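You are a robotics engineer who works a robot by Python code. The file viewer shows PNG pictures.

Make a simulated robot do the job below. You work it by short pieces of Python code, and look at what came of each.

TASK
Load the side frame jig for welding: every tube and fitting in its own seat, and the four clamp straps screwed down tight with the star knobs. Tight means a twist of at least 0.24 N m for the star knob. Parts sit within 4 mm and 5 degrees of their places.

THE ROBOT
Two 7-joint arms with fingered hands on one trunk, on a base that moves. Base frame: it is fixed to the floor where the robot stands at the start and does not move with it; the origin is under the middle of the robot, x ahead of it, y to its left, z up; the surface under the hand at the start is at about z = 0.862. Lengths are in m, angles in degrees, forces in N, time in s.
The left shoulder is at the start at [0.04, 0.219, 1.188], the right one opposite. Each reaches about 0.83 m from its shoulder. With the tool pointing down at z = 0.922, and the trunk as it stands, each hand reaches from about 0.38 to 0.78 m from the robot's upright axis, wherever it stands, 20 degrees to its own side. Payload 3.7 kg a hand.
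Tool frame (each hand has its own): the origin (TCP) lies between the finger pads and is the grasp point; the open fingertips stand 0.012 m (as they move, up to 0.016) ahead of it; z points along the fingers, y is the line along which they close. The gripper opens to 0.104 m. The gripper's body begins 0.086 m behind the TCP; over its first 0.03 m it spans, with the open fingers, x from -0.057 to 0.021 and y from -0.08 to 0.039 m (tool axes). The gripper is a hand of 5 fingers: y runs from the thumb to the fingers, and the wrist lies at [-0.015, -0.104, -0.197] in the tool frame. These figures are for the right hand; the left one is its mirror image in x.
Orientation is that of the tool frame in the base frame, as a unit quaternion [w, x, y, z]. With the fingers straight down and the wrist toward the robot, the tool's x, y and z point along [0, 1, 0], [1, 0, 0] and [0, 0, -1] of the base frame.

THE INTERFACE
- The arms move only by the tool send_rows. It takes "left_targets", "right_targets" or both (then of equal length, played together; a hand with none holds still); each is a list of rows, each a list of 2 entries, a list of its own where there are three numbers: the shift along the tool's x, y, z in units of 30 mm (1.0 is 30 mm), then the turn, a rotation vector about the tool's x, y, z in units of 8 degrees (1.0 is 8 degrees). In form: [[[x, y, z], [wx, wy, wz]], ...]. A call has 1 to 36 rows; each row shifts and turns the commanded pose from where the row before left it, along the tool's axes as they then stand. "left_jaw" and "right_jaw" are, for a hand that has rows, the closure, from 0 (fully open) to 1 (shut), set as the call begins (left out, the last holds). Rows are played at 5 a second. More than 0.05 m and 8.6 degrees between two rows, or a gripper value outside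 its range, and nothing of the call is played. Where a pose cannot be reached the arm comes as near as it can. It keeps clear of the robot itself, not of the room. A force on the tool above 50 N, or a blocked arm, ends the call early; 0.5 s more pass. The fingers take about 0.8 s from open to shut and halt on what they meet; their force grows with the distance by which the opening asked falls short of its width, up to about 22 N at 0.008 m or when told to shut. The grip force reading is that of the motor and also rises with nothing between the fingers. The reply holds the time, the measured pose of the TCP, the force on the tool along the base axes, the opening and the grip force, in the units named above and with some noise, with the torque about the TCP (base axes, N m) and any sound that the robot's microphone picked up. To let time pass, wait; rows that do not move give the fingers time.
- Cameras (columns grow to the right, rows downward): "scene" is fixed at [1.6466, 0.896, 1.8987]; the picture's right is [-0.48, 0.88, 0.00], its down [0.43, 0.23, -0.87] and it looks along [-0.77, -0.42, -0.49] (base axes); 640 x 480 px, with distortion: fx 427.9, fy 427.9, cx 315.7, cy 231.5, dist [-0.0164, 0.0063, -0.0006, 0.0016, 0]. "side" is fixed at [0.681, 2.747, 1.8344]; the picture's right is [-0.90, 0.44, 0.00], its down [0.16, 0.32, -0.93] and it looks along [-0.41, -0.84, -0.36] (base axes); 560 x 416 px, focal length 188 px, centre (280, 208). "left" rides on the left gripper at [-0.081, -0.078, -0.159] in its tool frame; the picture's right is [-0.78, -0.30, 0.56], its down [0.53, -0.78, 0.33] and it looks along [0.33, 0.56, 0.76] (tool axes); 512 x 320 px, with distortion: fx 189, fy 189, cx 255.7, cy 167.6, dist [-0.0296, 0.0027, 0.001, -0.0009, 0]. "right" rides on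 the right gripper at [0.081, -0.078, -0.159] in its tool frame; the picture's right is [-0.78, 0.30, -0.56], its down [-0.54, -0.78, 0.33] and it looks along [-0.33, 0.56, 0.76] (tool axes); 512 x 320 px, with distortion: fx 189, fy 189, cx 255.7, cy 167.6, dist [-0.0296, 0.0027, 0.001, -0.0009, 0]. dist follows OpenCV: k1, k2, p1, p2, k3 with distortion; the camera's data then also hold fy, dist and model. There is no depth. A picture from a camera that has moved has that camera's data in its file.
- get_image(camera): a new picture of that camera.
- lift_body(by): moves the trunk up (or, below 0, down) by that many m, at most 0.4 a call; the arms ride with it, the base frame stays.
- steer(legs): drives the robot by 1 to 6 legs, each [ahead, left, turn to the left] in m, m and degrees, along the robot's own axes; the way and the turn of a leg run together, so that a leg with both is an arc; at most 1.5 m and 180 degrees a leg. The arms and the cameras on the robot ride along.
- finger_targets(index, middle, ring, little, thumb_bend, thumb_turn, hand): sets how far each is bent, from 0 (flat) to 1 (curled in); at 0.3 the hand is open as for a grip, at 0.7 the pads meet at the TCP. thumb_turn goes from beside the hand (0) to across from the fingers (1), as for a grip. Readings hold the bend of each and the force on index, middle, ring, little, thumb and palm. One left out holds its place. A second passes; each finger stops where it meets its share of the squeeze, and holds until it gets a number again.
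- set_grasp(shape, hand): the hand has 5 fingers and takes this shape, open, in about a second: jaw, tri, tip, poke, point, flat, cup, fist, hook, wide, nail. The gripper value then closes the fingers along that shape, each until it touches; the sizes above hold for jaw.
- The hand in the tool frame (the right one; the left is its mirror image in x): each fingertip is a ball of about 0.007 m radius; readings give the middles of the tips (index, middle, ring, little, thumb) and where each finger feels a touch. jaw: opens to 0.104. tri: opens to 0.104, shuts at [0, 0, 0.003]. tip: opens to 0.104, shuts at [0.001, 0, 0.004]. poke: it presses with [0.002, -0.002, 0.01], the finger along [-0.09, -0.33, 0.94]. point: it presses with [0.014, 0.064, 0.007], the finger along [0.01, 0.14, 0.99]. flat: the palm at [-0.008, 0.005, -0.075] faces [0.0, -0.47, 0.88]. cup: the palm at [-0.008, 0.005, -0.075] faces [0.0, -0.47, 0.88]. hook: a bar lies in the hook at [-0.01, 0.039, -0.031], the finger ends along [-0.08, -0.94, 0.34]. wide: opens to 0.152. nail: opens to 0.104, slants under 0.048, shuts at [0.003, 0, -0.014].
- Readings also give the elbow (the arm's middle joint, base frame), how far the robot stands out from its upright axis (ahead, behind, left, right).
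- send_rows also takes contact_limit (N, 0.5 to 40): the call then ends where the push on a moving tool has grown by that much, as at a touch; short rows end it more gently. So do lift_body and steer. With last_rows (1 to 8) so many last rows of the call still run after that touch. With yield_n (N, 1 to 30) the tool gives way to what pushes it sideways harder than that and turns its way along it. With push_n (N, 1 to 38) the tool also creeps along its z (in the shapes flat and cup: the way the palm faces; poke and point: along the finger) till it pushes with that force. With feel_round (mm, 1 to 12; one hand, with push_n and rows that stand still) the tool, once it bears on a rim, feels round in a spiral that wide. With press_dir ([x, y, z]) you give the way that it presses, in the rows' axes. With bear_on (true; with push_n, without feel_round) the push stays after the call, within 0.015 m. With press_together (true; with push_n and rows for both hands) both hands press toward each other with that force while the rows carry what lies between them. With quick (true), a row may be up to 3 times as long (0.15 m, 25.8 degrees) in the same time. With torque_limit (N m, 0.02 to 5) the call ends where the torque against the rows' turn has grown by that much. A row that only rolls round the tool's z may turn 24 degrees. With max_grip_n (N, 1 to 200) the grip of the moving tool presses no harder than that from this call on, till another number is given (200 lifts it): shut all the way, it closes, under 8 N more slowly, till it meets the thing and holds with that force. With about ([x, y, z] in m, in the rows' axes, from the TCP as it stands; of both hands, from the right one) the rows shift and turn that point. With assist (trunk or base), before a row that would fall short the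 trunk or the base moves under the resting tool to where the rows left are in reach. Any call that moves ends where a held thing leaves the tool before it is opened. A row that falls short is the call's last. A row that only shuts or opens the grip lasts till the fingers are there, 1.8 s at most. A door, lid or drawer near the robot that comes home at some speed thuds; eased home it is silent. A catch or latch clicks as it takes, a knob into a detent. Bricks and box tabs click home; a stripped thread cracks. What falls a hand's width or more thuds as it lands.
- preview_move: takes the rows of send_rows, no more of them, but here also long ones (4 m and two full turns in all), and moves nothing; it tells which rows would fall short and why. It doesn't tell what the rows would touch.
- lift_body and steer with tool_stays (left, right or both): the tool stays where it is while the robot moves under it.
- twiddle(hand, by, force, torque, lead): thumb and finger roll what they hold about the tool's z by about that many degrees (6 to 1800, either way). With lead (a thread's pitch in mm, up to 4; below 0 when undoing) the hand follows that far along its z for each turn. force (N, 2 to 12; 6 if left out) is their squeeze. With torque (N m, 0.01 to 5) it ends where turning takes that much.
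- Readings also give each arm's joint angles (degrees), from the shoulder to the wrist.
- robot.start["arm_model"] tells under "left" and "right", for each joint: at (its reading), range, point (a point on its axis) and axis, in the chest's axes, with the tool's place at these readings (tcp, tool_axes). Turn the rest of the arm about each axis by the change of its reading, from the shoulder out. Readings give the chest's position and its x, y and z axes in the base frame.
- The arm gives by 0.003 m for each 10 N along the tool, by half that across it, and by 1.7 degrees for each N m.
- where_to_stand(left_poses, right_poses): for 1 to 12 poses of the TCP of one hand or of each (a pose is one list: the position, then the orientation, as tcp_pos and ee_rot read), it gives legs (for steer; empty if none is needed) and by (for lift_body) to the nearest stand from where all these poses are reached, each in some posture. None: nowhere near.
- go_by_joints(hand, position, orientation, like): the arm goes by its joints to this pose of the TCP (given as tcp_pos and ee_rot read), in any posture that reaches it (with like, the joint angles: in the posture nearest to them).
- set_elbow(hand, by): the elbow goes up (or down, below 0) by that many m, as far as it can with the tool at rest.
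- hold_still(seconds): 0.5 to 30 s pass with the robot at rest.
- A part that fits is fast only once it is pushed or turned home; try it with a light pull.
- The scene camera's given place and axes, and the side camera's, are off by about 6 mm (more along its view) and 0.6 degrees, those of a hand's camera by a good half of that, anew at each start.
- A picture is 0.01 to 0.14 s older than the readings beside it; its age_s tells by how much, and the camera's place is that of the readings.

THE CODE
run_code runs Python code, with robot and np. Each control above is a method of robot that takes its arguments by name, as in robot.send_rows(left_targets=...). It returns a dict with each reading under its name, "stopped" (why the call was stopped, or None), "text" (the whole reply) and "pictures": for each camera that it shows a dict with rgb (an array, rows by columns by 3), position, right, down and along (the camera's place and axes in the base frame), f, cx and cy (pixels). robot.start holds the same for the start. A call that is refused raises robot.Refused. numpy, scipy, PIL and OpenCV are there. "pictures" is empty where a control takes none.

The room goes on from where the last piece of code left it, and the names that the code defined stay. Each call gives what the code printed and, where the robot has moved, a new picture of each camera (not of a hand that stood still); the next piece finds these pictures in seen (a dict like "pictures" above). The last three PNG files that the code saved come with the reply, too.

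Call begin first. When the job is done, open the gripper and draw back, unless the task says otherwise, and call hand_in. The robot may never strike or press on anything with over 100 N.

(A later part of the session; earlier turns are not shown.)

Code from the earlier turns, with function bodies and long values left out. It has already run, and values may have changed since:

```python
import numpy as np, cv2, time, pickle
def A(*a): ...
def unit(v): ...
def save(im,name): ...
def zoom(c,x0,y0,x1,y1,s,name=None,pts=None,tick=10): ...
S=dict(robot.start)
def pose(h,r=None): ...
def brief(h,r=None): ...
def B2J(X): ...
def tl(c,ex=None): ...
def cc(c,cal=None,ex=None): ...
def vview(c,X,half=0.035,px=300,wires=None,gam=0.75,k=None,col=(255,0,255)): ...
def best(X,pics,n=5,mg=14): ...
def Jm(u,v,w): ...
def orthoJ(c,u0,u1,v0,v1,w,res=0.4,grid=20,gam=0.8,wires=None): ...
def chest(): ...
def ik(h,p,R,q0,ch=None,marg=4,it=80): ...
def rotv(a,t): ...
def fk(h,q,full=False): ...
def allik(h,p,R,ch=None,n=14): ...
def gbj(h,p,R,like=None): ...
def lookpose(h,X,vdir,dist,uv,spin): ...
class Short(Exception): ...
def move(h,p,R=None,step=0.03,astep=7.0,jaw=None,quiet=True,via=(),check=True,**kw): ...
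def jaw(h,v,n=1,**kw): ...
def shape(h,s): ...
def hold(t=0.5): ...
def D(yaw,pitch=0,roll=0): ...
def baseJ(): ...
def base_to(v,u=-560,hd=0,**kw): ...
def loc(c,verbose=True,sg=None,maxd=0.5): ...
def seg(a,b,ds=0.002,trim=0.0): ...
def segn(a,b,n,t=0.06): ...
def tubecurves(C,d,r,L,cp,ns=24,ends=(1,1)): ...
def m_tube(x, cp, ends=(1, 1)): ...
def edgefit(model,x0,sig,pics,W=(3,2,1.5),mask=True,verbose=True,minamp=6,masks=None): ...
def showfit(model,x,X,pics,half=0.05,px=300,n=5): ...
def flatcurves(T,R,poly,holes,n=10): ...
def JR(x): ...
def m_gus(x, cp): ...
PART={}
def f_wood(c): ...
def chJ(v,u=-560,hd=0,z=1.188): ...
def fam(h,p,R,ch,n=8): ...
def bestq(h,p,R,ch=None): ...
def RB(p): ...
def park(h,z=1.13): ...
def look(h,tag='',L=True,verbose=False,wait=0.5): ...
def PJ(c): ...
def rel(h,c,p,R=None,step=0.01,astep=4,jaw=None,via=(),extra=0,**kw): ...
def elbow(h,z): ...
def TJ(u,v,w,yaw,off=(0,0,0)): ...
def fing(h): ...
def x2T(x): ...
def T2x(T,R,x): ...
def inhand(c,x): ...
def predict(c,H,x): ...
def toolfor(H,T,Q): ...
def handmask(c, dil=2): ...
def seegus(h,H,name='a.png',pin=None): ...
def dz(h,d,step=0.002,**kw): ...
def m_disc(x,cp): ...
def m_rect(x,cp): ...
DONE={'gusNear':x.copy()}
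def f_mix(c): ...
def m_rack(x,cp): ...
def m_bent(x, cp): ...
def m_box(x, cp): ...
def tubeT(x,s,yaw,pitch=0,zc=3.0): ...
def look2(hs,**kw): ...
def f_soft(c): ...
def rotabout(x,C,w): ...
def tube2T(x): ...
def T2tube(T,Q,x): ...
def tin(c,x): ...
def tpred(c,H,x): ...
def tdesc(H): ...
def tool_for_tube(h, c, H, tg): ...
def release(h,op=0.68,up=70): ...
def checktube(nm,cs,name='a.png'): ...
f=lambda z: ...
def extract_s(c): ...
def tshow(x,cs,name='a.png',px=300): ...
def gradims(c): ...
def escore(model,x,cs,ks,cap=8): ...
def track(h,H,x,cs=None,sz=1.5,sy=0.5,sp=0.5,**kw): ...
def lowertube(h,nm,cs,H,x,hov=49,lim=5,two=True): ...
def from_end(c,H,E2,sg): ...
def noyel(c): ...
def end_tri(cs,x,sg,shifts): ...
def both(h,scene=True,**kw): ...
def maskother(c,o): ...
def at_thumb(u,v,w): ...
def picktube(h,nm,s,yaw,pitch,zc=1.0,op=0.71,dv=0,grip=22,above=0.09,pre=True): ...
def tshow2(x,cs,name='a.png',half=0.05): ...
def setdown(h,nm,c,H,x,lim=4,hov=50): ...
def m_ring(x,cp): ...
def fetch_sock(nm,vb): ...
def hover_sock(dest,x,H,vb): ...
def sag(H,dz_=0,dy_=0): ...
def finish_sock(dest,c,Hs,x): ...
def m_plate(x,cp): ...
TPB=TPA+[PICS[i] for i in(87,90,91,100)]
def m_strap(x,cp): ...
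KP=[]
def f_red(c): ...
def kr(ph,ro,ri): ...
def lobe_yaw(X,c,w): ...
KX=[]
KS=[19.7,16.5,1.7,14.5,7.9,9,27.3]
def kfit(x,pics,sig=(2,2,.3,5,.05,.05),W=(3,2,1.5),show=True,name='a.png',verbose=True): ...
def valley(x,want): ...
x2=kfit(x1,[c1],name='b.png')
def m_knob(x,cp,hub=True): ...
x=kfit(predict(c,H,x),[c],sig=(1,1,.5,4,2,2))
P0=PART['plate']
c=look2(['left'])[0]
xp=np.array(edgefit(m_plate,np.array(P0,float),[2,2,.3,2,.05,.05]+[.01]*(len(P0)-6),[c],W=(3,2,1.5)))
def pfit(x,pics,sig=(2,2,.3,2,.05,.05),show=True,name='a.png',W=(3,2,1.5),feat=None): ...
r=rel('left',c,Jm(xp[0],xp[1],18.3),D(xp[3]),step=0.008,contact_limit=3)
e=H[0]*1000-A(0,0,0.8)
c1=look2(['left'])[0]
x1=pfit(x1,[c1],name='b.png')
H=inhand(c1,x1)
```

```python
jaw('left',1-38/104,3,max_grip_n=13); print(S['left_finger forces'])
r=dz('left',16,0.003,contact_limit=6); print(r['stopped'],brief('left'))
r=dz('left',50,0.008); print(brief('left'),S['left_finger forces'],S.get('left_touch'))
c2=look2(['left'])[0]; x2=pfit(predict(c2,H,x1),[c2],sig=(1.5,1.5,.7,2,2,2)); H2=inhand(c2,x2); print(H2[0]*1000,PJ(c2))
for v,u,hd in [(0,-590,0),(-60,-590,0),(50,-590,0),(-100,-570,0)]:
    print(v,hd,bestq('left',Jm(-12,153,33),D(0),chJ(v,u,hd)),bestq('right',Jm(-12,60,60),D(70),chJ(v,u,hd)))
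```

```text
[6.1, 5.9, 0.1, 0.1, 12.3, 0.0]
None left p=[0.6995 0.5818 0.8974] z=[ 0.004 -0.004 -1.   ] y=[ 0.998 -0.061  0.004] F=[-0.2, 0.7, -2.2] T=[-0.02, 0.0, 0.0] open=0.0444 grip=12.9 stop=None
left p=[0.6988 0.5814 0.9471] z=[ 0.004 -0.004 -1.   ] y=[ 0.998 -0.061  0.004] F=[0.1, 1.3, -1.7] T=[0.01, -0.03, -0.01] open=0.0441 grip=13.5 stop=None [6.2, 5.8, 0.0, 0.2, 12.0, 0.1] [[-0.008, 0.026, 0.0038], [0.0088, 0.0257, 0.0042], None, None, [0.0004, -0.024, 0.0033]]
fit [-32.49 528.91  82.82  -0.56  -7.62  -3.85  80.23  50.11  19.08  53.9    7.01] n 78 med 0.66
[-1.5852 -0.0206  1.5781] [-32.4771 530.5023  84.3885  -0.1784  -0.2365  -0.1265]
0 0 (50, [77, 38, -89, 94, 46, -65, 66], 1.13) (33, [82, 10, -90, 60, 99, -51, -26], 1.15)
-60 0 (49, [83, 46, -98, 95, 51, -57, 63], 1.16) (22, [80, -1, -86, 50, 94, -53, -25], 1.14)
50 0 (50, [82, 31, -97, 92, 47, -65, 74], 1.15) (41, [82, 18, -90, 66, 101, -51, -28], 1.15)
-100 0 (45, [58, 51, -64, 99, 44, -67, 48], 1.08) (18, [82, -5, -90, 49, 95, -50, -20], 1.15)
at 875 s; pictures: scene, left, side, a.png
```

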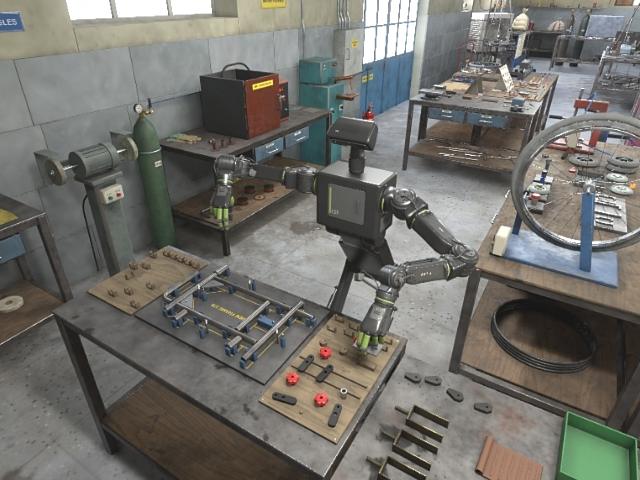

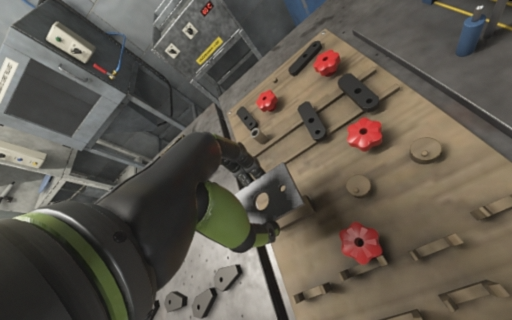

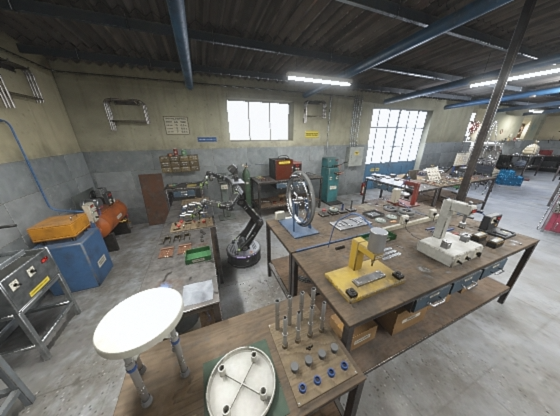

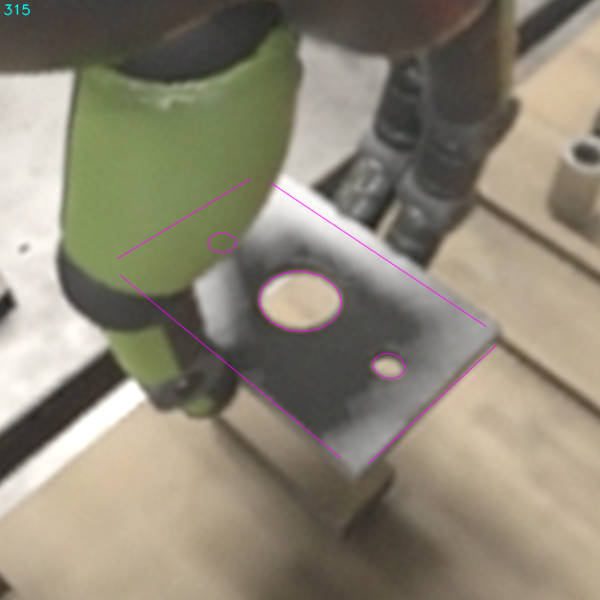

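```python
def rigid(model,xr):
    Tr,Qr=x2T(xr); cache={}
    def f(x,cp):
        key=tuple(np.round(cp,3))
        if key not in cache: cache[key]=[(o-Tr)@Qr for o in model(xr,cp)]
        T,Q=x2T(x); return [o@Q.T+T for o in cache[key]]
    return f
def rfit(model,x,pics,sig,W=(3,2,1.5),feat=None,half=0.05,px=500,name='a.png',show=True,verbose=True,col=(0,255,255),**kw):
    x=np.array(x,float); f=rigid(model,x)
    y=np.array(edgefit(f,x[:6],list(sig),pics,W=W,feat=feat,verbose=verbose,**kw)); x=np.r_[y,x[6:]]
    if show: save(np.hstack([vview(c,Jm(*x[:3]),half,px,f(x,cc(c)['position']),col=col)[0] for c in pics]),name)
    return x
def sil_hole(u,v,d,t,cl,n=12):
    # see-through outline of a hole: near half on the top face, far half on the bottom face
    a0=np.arctan2(cl[1]-v,cl[0]-u); off=t*np.hypot(cl[0]-u,cl[1]-v)/cl[2]
    if off>0.8*d: return []
    m=np.arccos(off/d)*0.85; a=np.linspace(-m,m,n)
    return [np.c_[u+d/2*np.cos(a0+a),v+d/2*np.sin(a0+a),0*a],np.c_[u-d/2*np.cos(a0+a),v-d/2*np.sin(a0+a),0*a-t]]
def m_plateS(x,cp):
    L,W,d0,s,d1=x[6:11]; t=6; T,Q=x2T(x); cl=Q.T@(cp-T)*1000
    P=np.array([(-W/2,-L/2),(W/2,-L/2),(W/2,L/2),(-W/2,L/2)]); out=[]
    for i,n in zip(range(4),(16,26,16,26)):
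        a,b=P[i],P[(i+1)%4]; d=unit(b-a); nn=A(d[1],-d[0]); z=-t if (cl[:2]-a)@nn>0 else 0
        out.append(segn(A(*a,z),A(*b,z),n,0.05))
    out+=sil_hole(0,0,d0,t,cl,16)+sil_hole(0,-s/2,d1,t,cl,6)+sil_hole(0,s/2,d1,t,cl,6)
    return [o/1000@Q.T+T for o in out]
def kfit(x,pics,sig=(2,2,.3,5,.05,.05),W=(3,2,1.5),show=True,name='a.png',verbose=True):
    return rfit(m_knob,x,pics,sig,W,f_red,0.045,400,name,show,verbose)
x2=rfit(m_plateS,predict(c2,H,x1),[c2],(1.5,1.5,.7,2,2,2),W=(2,1.5,1.2),feat=f_mix,half=0.07,px=600,name='b.png'); H2=inhand(c2,x2); print(H[0]*1000,H2[0]*1000)
move('left',Jm(-30,500,135),D(0))
base_to(30,u=-590,hd=0)
move('left',Jm(-12.3,153.3,75),D(0),via=[(Jm(-12.3,153.3,125),D(0))])
```

```text
fit [-31.62 530.42  83.4    3.     4.13   3.74] n 66 med 0.54
[-0.4364  0.8458  0.6082] [-0.0762  0.852   0.9948]
base [-587.   26.] -0.6 None
at 879 s; pictures: scene, right, left, side, b.png
```

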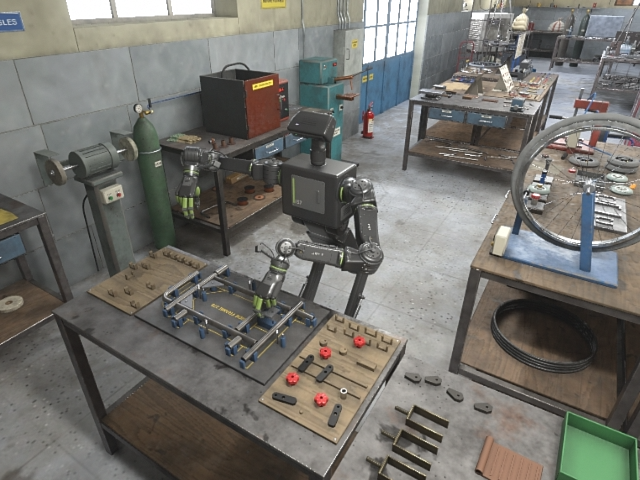

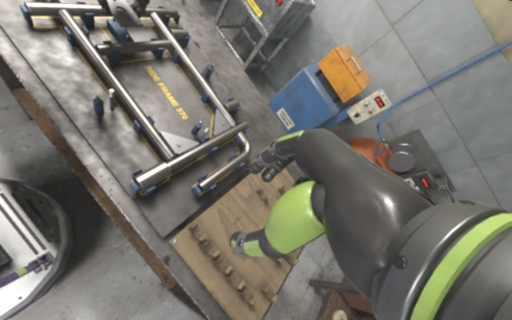

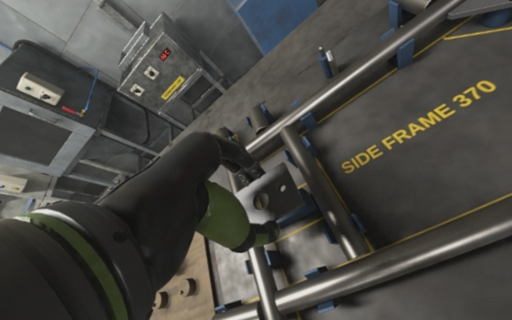

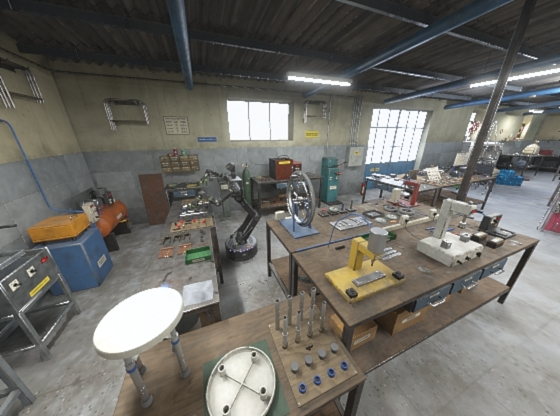

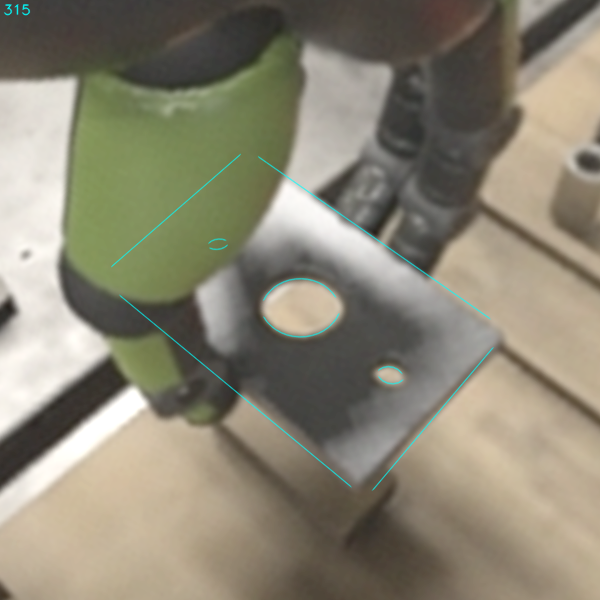

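```python
for p,y in [((-30,-10,90),90),((-60,0,90),70),((-60,-20,80),45)]:
    P=Jm(*p); R=D(y); k=dict(cc(KP[0])); 
    print(p,y,bestq('right',P,R))
move('right',Jm(-70,-20,90),D(45),via=[(Jm(-120,-150,150),D(20))])
cl_,cr_=both('left',scene=False)
print(cl_['nl'],cr_['nl'],PJ(cl_),PJ(cr_))
xg=predict(cl_,H,x1)
ims=[vview(q,Jm(*xg[:3]),0.07,600,m_plate(xg,cc(q)['position']))[0] for q in (cl_,cr_)]
save(np.hstack(ims),'a.png')
save(np.hstack([zoom(q,225,155,315,245,6) for q in (c1,c2,cl_)]),'b.png')
```

```text
(-30, -10, 90) 90 (44, [85, 21, -90, 63, 117, -63, -56], 1.17)
(-60, 0, 90) 70 (52, [85, 29, -90, 85, 96, -52, -18], 1.17)
(-60, -20, 80) 45 (48, [67, 30, -67, 96, 61, -66, 15], 1.09)
70 69 [-13.462  153.9163  76.5435  -0.1812   0.0678  -0.1727] [-71.1314 -19.7226  88.6599   0.0715   0.1819  45.1257]
at 884 s; pictures: scene, right, side, a.png, b.png
```

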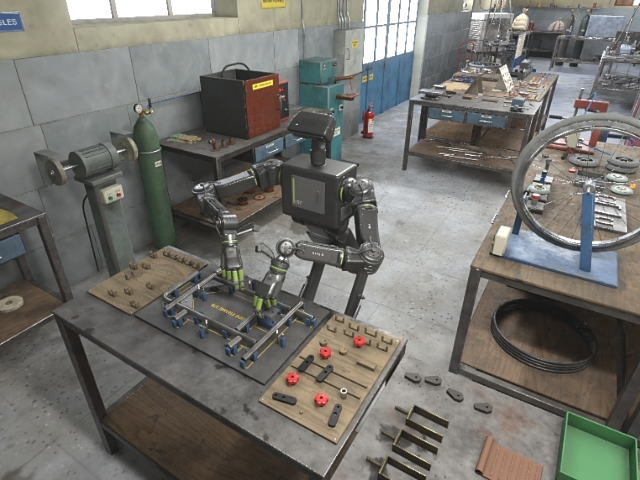

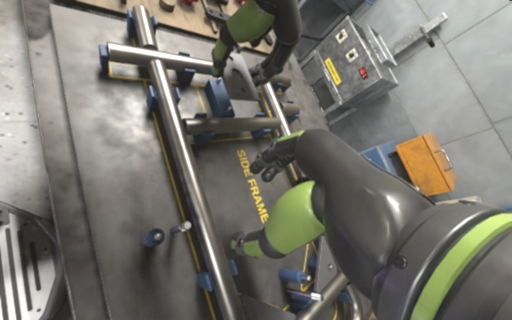

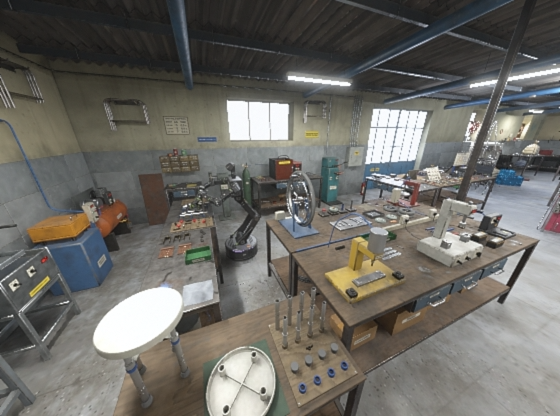

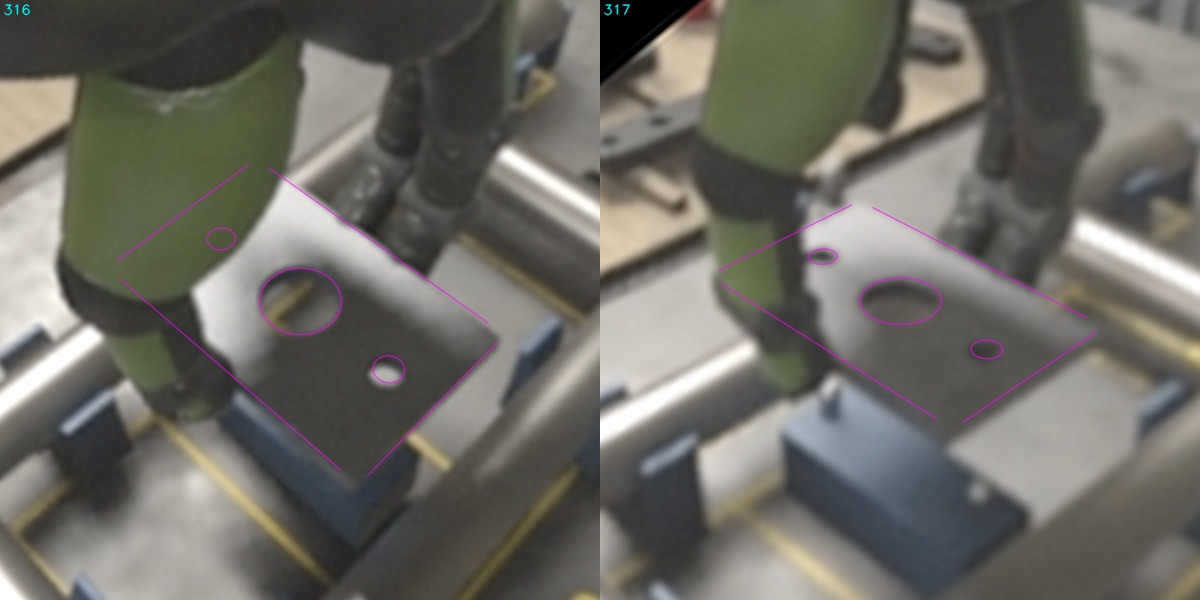

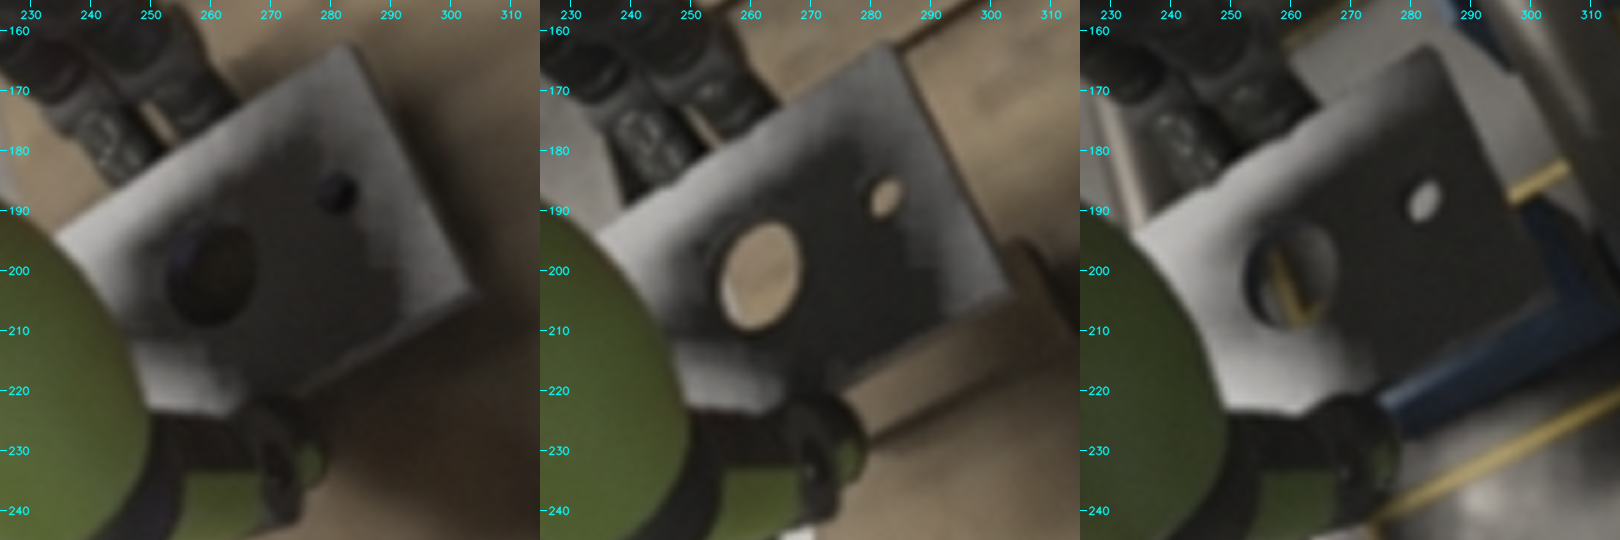

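```python
xt=np.array([-12.35,153.45,30.3,0,0,0,*xp[6:]])
def tgt(xt,H,up):
    y=xt.copy(); y[2]+=up; return toolfor(H,*x2T(y))
p,R=tgt(xt,H,16); r=rel('left',cl_,p,R,step=0.006,contact_limit=3)
cl_,cr_=both('left',scene=False)
xg=predict(cl_,H,x1); print(cl_['nl'],np.round(xg[:6],2))
pins=[np.array([Jm(-12.4,180.2,24),Jm(-12.4,180.2,35.5)]),np.array([Jm(-12.3,126.7,24),Jm(-12.3,126.7,35.5)])]
save(np.hstack([vview(q,Jm(*xg[:3]),0.07,700,m_plate(xg,cc(q)['position'])+pins)[0] for q in (cl_,cr_)]),'a.png')
```

```text
55 [-11.03 153.43  46.02  -0.01   0.11  -0.08]
at 886 s; pictures: scene, left, side, a.png
```

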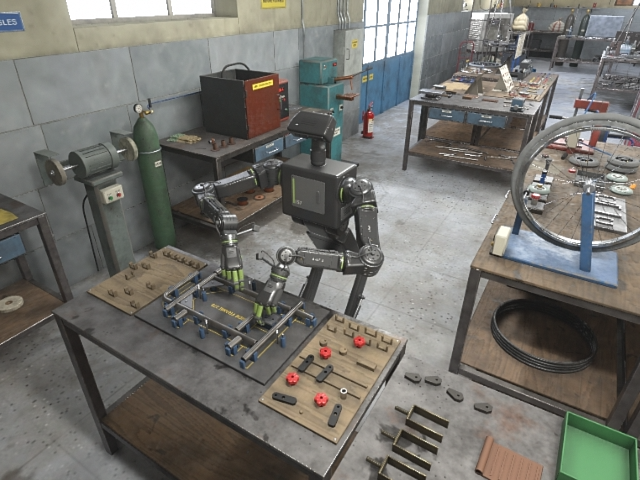

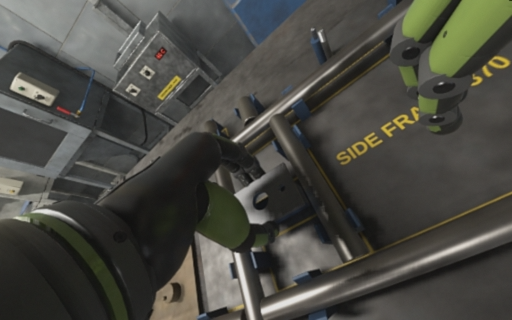

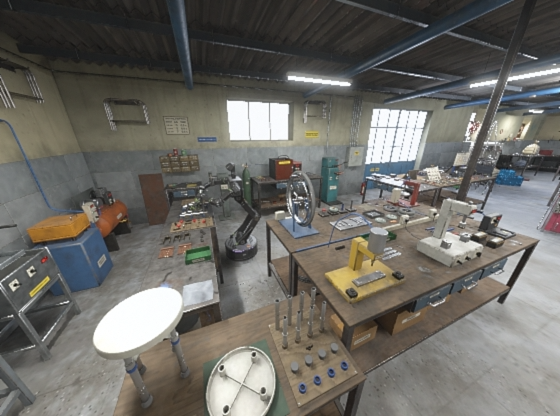

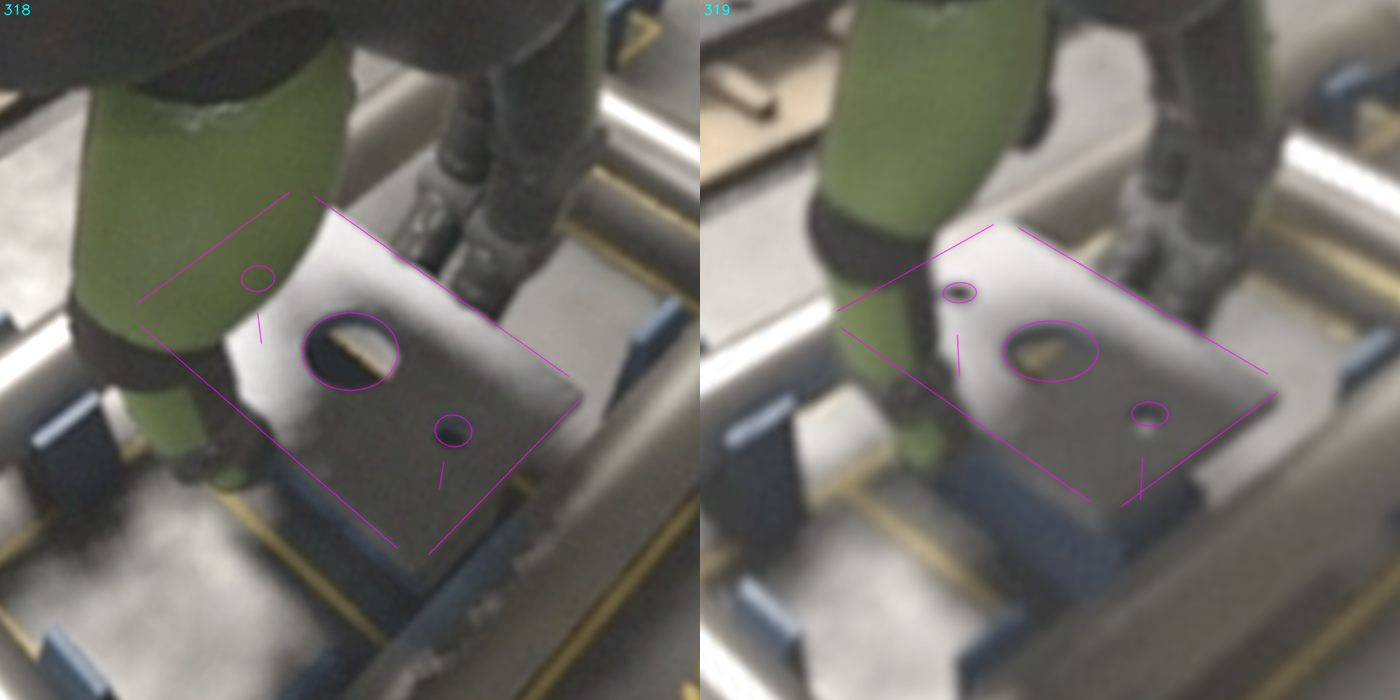

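```python
p,R=tgt(xt,H,13); r=rel('left',cl_,p,R,step=0.002,contact_limit=3)
c=look2(['left'])[0]; xg=predict(c,H,x1); print(c['nl'],np.round(xg[:6],2))
p,R=tgt(xt,H,-2); p1,_=tgt(xt,H,12.5); r=rel('left',c,p,R,step=0.0015,via=[(p1,R)],contact_limit=3.5)
cl_,cr_=both('left',scene=False)
xg=predict(cl_,H,x1); print(cl_['nl'],np.round(xg[:6],2),brief('left'))
save(np.hstack([vview(q,Jm(*xg[:3]),0.07,700,m_plate(xg,cc(q)['position'])+pins)[0] for q in (cl_,cr_)]),'a.png')
```

```text
65 [-12.73 153.89  42.93  -0.03  -0.1    0.27]
STOP stopped in row 11 (left hand): the force on the tool changed by as much as was asked; the commanded pose now lies on the row's line, as far along as the tool got
75 [-12.55 152.96  30.89   0.14   0.07  -0.13] left p=[0.6957 0.2029 0.8933] z=[ 0.001  0.001 -1.   ] y=[ 0.998 -0.069  0.001] F=[0.0, 0.9, -1.4] T=[0.02, -0.02, 0.01] open=0.0442 grip=13.6 stop=None
at 891 s; pictures: scene, left, side, a.png
```

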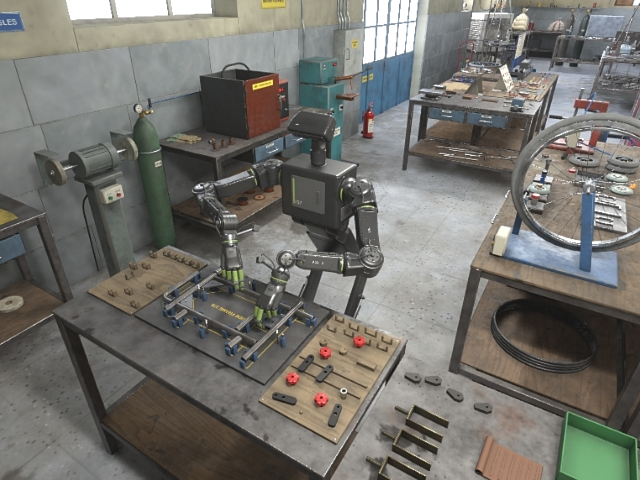

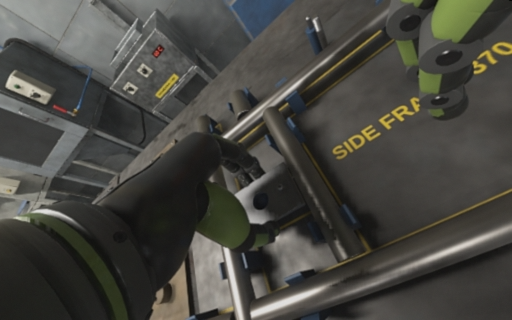

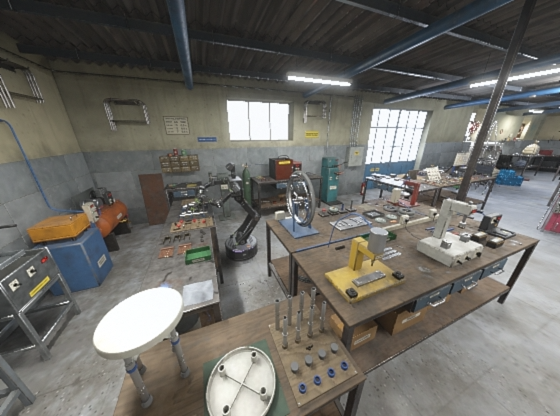

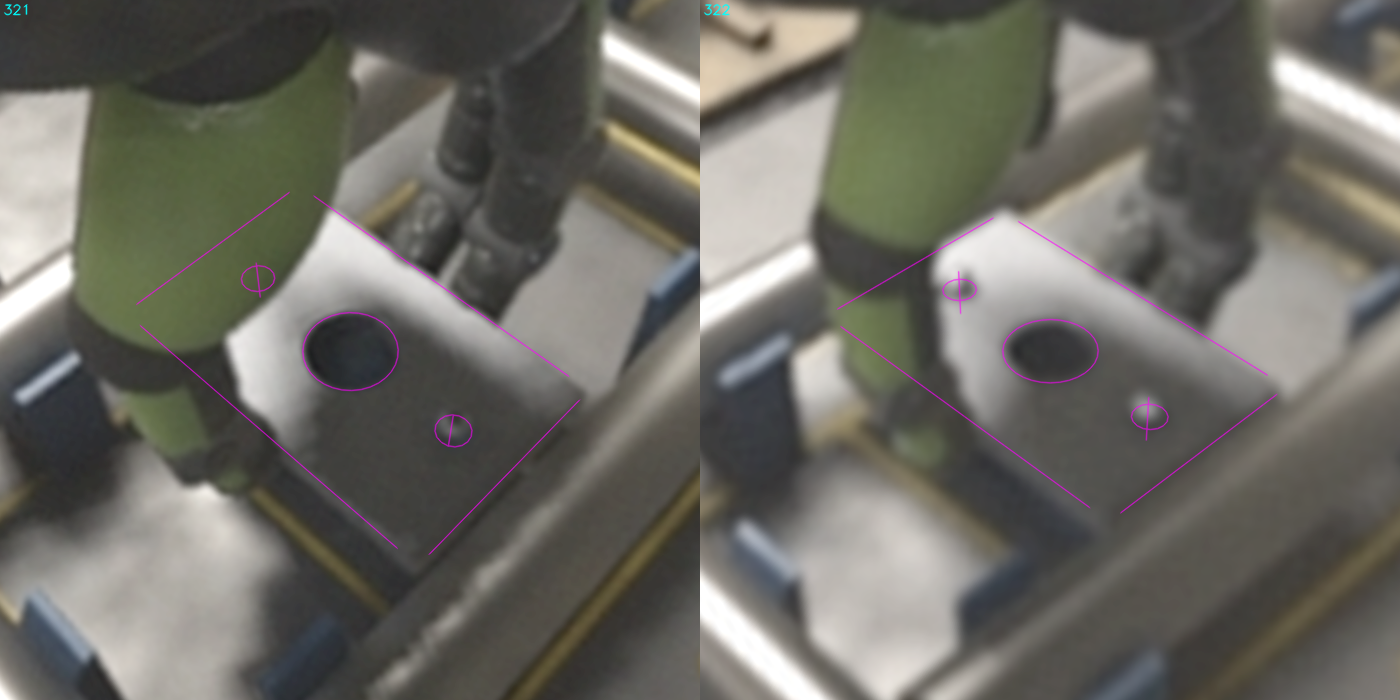

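```python
jaw('left',1-52/104,3); release('left',1-62/104,60)
cl_,cr_=both('left',scene=False)
xd=pfit(xt,[cl_,cr_],sig=(1.5,1.5,1,2,1,1)); DONE['plate']=xd
park('right')
move('left',Jm(-12,153,140),D(0))
for v,u,hd in [(250,-570,0),(300,-570,0),(200,-570,0)]:
    print(v,hd,[bestq('left',Jm(114,526,22),D(y),chJ(v,u,hd)) for y in (0,20,40)])
```

```text
fit [-12.35 153.53  30.39  -0.46   0.64   0.49  80.23  50.11  19.08  53.9    7.01] n 255 med 0.51
250 0 [(56, [79, 35, -91, 58, 67, -46, 32], 1.14), (55, [79, 32, -91, 59, 54, -57, 60], 1.14), (49, [83, 26, -98, 54, 54, -66, 81], 1.15)]
300 0 [(54, [80, 31, -93, 60, 63, -48, 40], 1.14), (50, [79, 27, -90, 60, 51, -61, 65], 1.13), (43, [80, 20, -92, 53, 48, -72, 82], 1.13)]
200 0 [(52, [80, 38, -93, 54, 75, -43, 23], 1.14), (55, [69, 35, -69, 57, 45, -60, 47], 1.1), (50, [82, 30, -97, 52, 54, -63, 75], 1.15)]
at 901 s; pictures: scene, right, left, side, a.png
```

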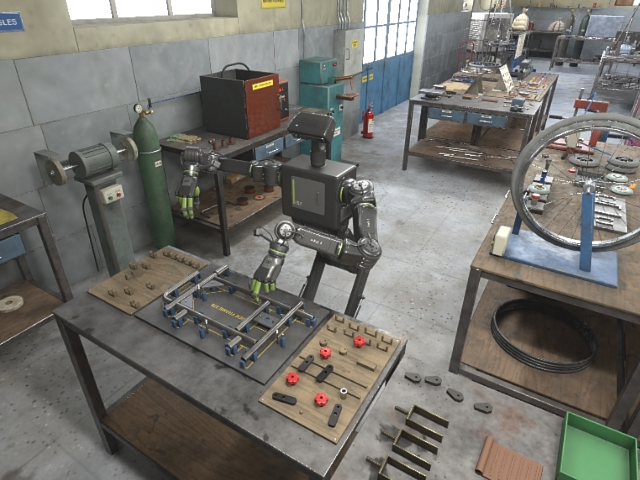

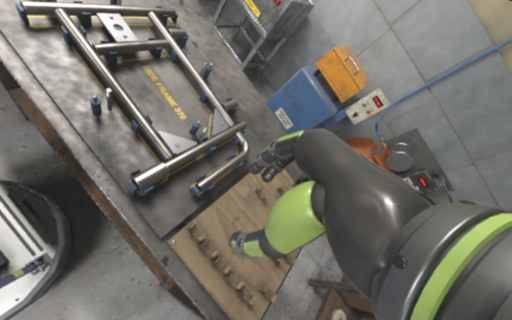

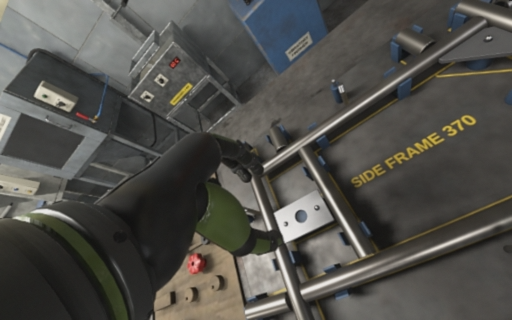

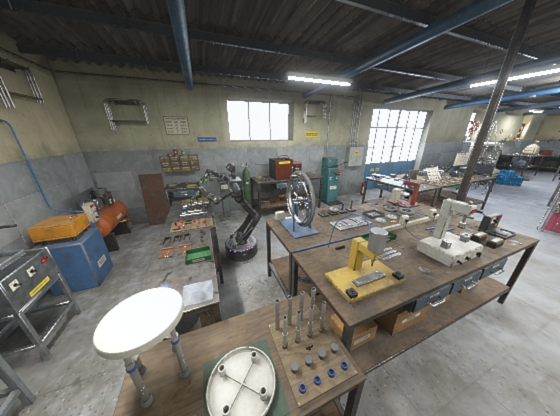

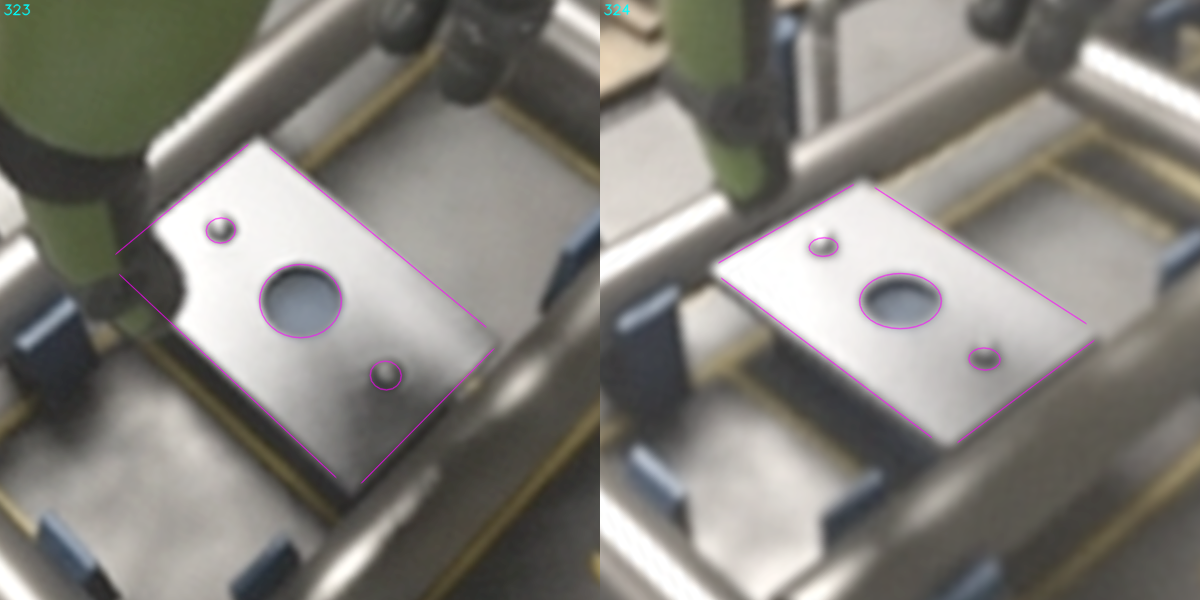

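```python
def m_bush(x,cp):
    od,id_,H=x[6:9]; T,Q=x2T(x); cl=Q.T@(cp-T)*1000; a0=np.arctan2(cl[1],cl[0]); out=[]
    a=np.linspace(0,2*np.pi,37); out.append(np.c_[od/2*np.cos(a),od/2*np.sin(a),0*a]); out.append(np.c_[id_/2*np.cos(a),id_/2*np.sin(a),0*a])
    b=np.arccos(min(od/2/np.hypot(*cl[:2]),1))
    for s in (-1,1):
        e=A(np.cos(a0+s*b),np.sin(a0+s*b),0)*od/2; out.append(segn(e,e-A(0,0,H),12,0.1))
    a=a0+np.linspace(-b,b,17)*0.85; out.append(np.c_[od/2*np.cos(a),od/2*np.sin(a),0*a-H])
    return [o/1000@Q.T+T for o in out]
base_to(230,u=-575,hd=0)
BP=[]
for (u,v,w,y) in [(100,520,70,40),(114,526,65,0)]:
    move('left',Jm(u,v,w),D(y),jaw=0.62); BP.append(look2(['left'])[0]); print(BP[-1]['nl'])
pics=BP+best(Jm(114,526,12),TPB+KP+[c1,c2],5)
xb=np.array(edgefit(m_bush,np.array([113.8,526,25.3,0,0,0,18,12,28.]),[2,2,2,.01,.05,.05,1,1.5,2],pics,W=(3,2,1.5)))
save(np.hstack([vview(q,Jm(xb[0],xb[1],12),0.03,300,m_bush(xb,cc(q)['position']))[0] for q in pics[:5]]),'a.png')
```

```text
base [-575.  230.] -0.9 None
0
0
fit [113.55 525.97  24.4   -0.     0.    -0.    17.83  11.31  27.15] n 709 med 0.53
at 908 s; pictures: scene, right, left, side, a.png
```

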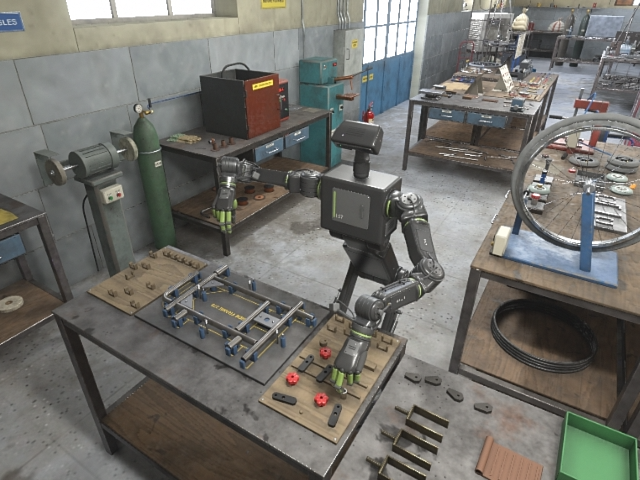

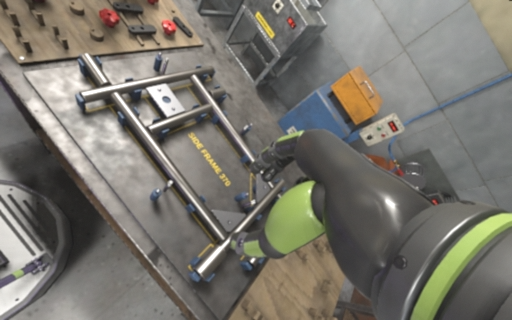

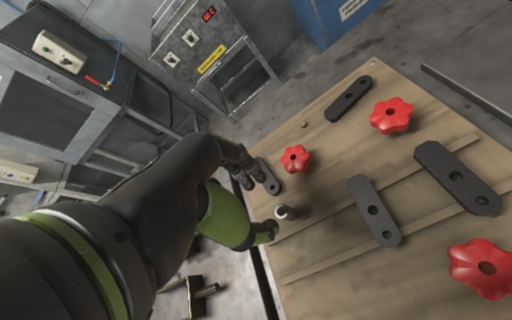

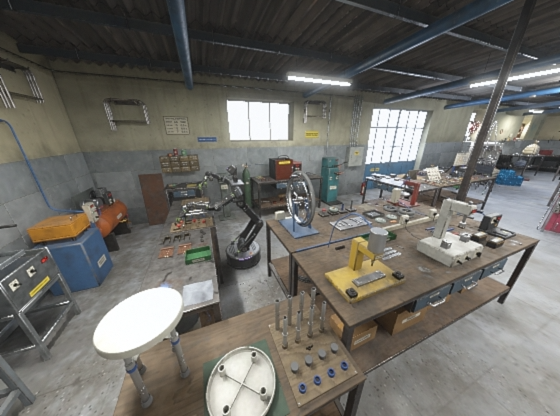

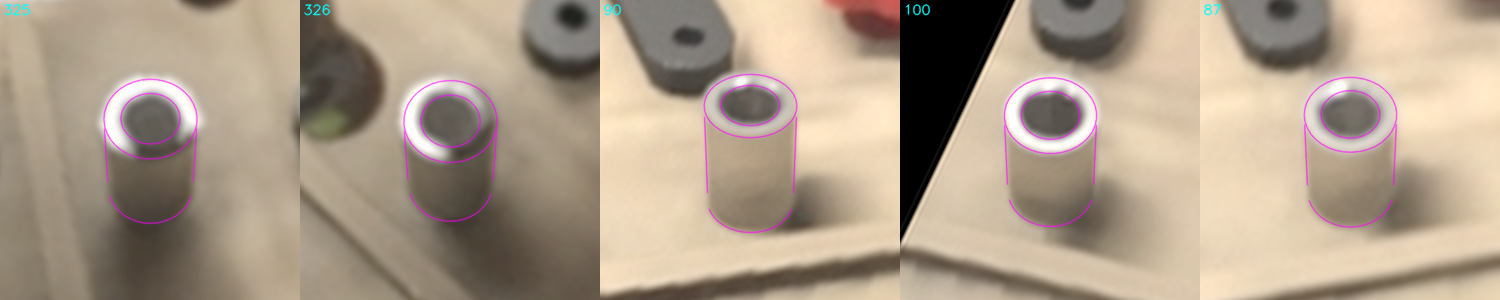

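```python
def bfit(x,pics,sig=(2,2,.3,.01,.05,.05),**kw):
    kw.setdefault('half',0.035); return rfit(m_bush,x,pics,sig,**kw)
xb[6:9]=18,11.6,27
c=BP[-1]; x1=bfit(xb,[c],show=False)
R=D(0); r=rel('left',c,Jm(x1[0],x1[1],21)-R@A(0,0.001,0),R,step=0.008,contact_limit=3)
c1=look2(['left'])[0]; x1=bfit(x1,[c1],name='b.png'); H=inhand(c1,x1); print(H[0]*1000,PJ(c1))
e=H[0]*1000-A(0,1.0,-3.4); print(e)
if np.abs(e).max()>0.6:
    P,R=tl(c1); rel('left',c1,P+R@e/1000,R,step=0.002)
for op in (26,21,17.5,14,10.5,7):
    jaw('left',1-op/104,3,max_grip_n=10); print(op,S['left_opening'],S['left_finger forces'])
    if S['left_finger forces'][4]>6: break
print(S['left_touch'])
c1=look2(['left'])[0]; x1=bfit(x1,[c1],sig=(2,2,.3,.01,2,2)); H=inhand(c1,x1); print(H[0]*1000,PJ(c1))
```

```text
fit [113.63 526.5   24.32  -0.     0.    -0.  ] n 108 med 0.47
fit [114.28 526.3   24.34  -0.     0.    -0.  ] n 84 med 0.60
[ 0.3863  3.1137 -3.8853] [111.1662 525.9081  20.4618  -0.1207   0.049   -0.07  ]
[ 0.3863  2.1137 -0.4853]
26 0.0246 [0.1, 0.0, 0.0, 0.1, 0.0, 0.1]
21 0.02 [0.0, 0.0, 0.0, 0.0, 0.1, 0.0]
17.5 0.0165 [0.0, 0.0, 0.0, 0.0, 0.0, 0.1]
14 0.0164 [1.7, 2.5, 0.1, 0.0, 3.6, 0.1]
10.5 0.0143 [3.2, 3.4, 0.1, 0.0, 6.8, 0.0]
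[[-0.0059, 0.01, 0.0031], [0.0057, 0.0091, 0.003], None, None, [0.0001, -0.0048, 0.0016]]
fit [114.38 527.44  24.36  -0.    -0.24   0.26] n 11 med 0.12
[ 1.9391  0.8516 -3.6625] [113.5243 525.4915  20.6997  -0.1468   0.0897  -0.0864]
at 917 s; pictures: scene, left, side, b.png, a.png
```

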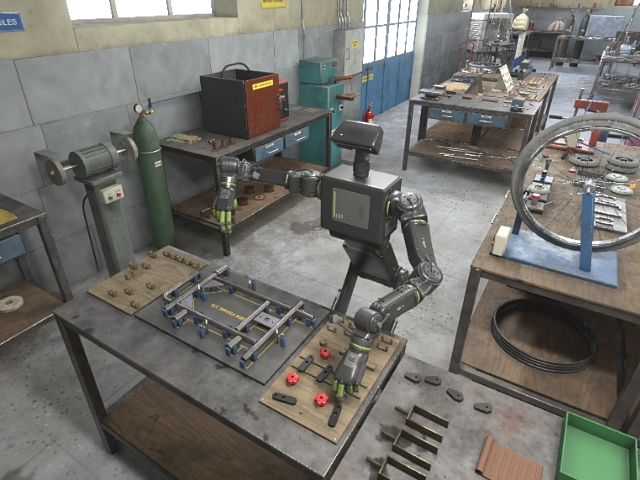

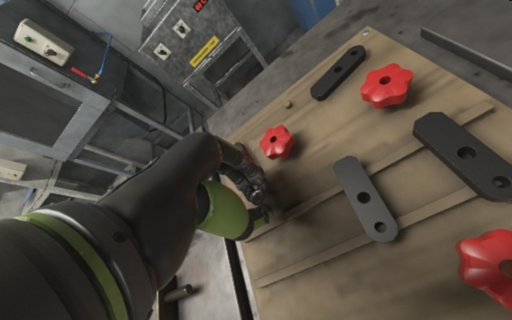

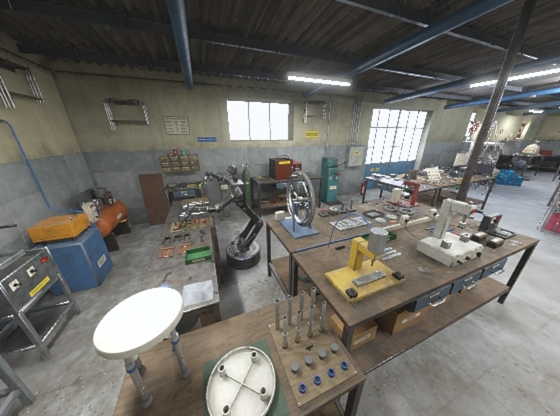

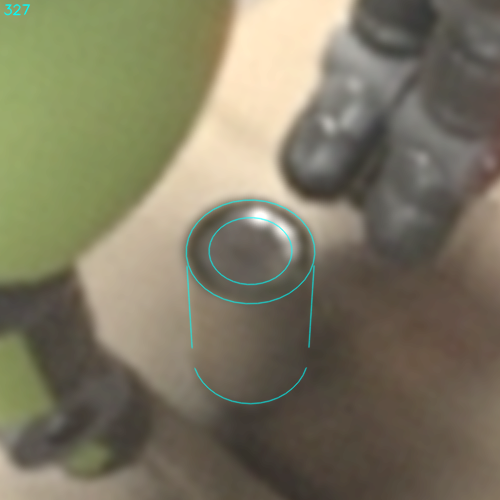

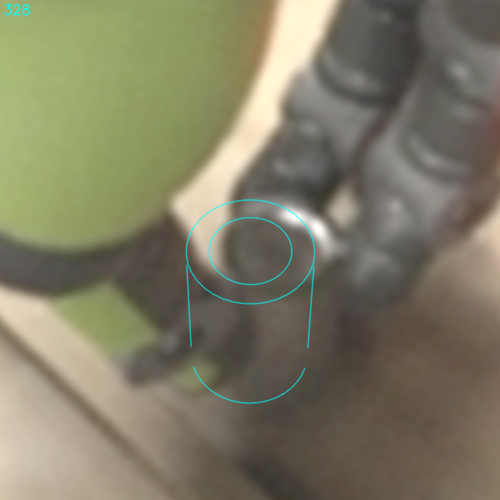

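```python
H=(A(0,0.0035,-0.0037),H[1]); H=(H[0],D(0).T@JR([0,0,0,0,0,0]))
r=dz('left',50,0.008); print(brief('left'),S['left_finger forces'],S['left_touch'])
c2=look2(['left'])[0]; xg=predict(c2,H,x1)
save(vview(c2,Jm(xg[0],xg[1],xg[2]-10),0.035,600,m_bush(xg,cc(c2)['position']),col=(0,255,255))[0],'b.png')
move('left',Jm(-10,450,135),D(0))
base_to(30,u=-590,hd=0)
move('left',Jm(-15.8,153.4,72),D(0),via=[(Jm(-15.8,153.4,125),D(0))])
move('right',Jm(-70,0,60),D(45),via=[(Jm(-120,-150,150),D(20)),(Jm(-70,-20,90),D(45))])
cl_,cr_=both('left',scene=False); xg=predict(cl_,H,x1); print(np.round(xg,2))
save(np.hstack([vview(q,Jm(xg[0],xg[1],xg[2]-18),0.04,700,m_bush(xg,cc(q)['position'])+m_plate(xd,cc(q)['position']),col=(0,255,255))[0] for q in (cl_,cr_)]),'a.png')
```

```text
left p=[0.8447 0.5688 0.9328] z=[-0.    -0.003 -1.   ] y=[ 0.998 -0.061  0.   ] F=[-1.1, -0.5, 0.2] T=[0.0, 0.02, 0.04] open=0.0136 grip=9.3 stop=None [3.2, 3.5, 0.1, 0.0, 6.7, 0.0] [[-0.0059, 0.0103, 0.0029], [0.0056, 0.0083, 0.003], None, None, [-0.0002, -0.0051, 0.0017]]
base [-587.   35.] -0.9 None
[-12.37 155.04  77.12  -0.05  -0.12  -0.24  18.    11.6   27.  ]
at 930 s; pictures: scene, right, left, side, b.png, a.png
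```

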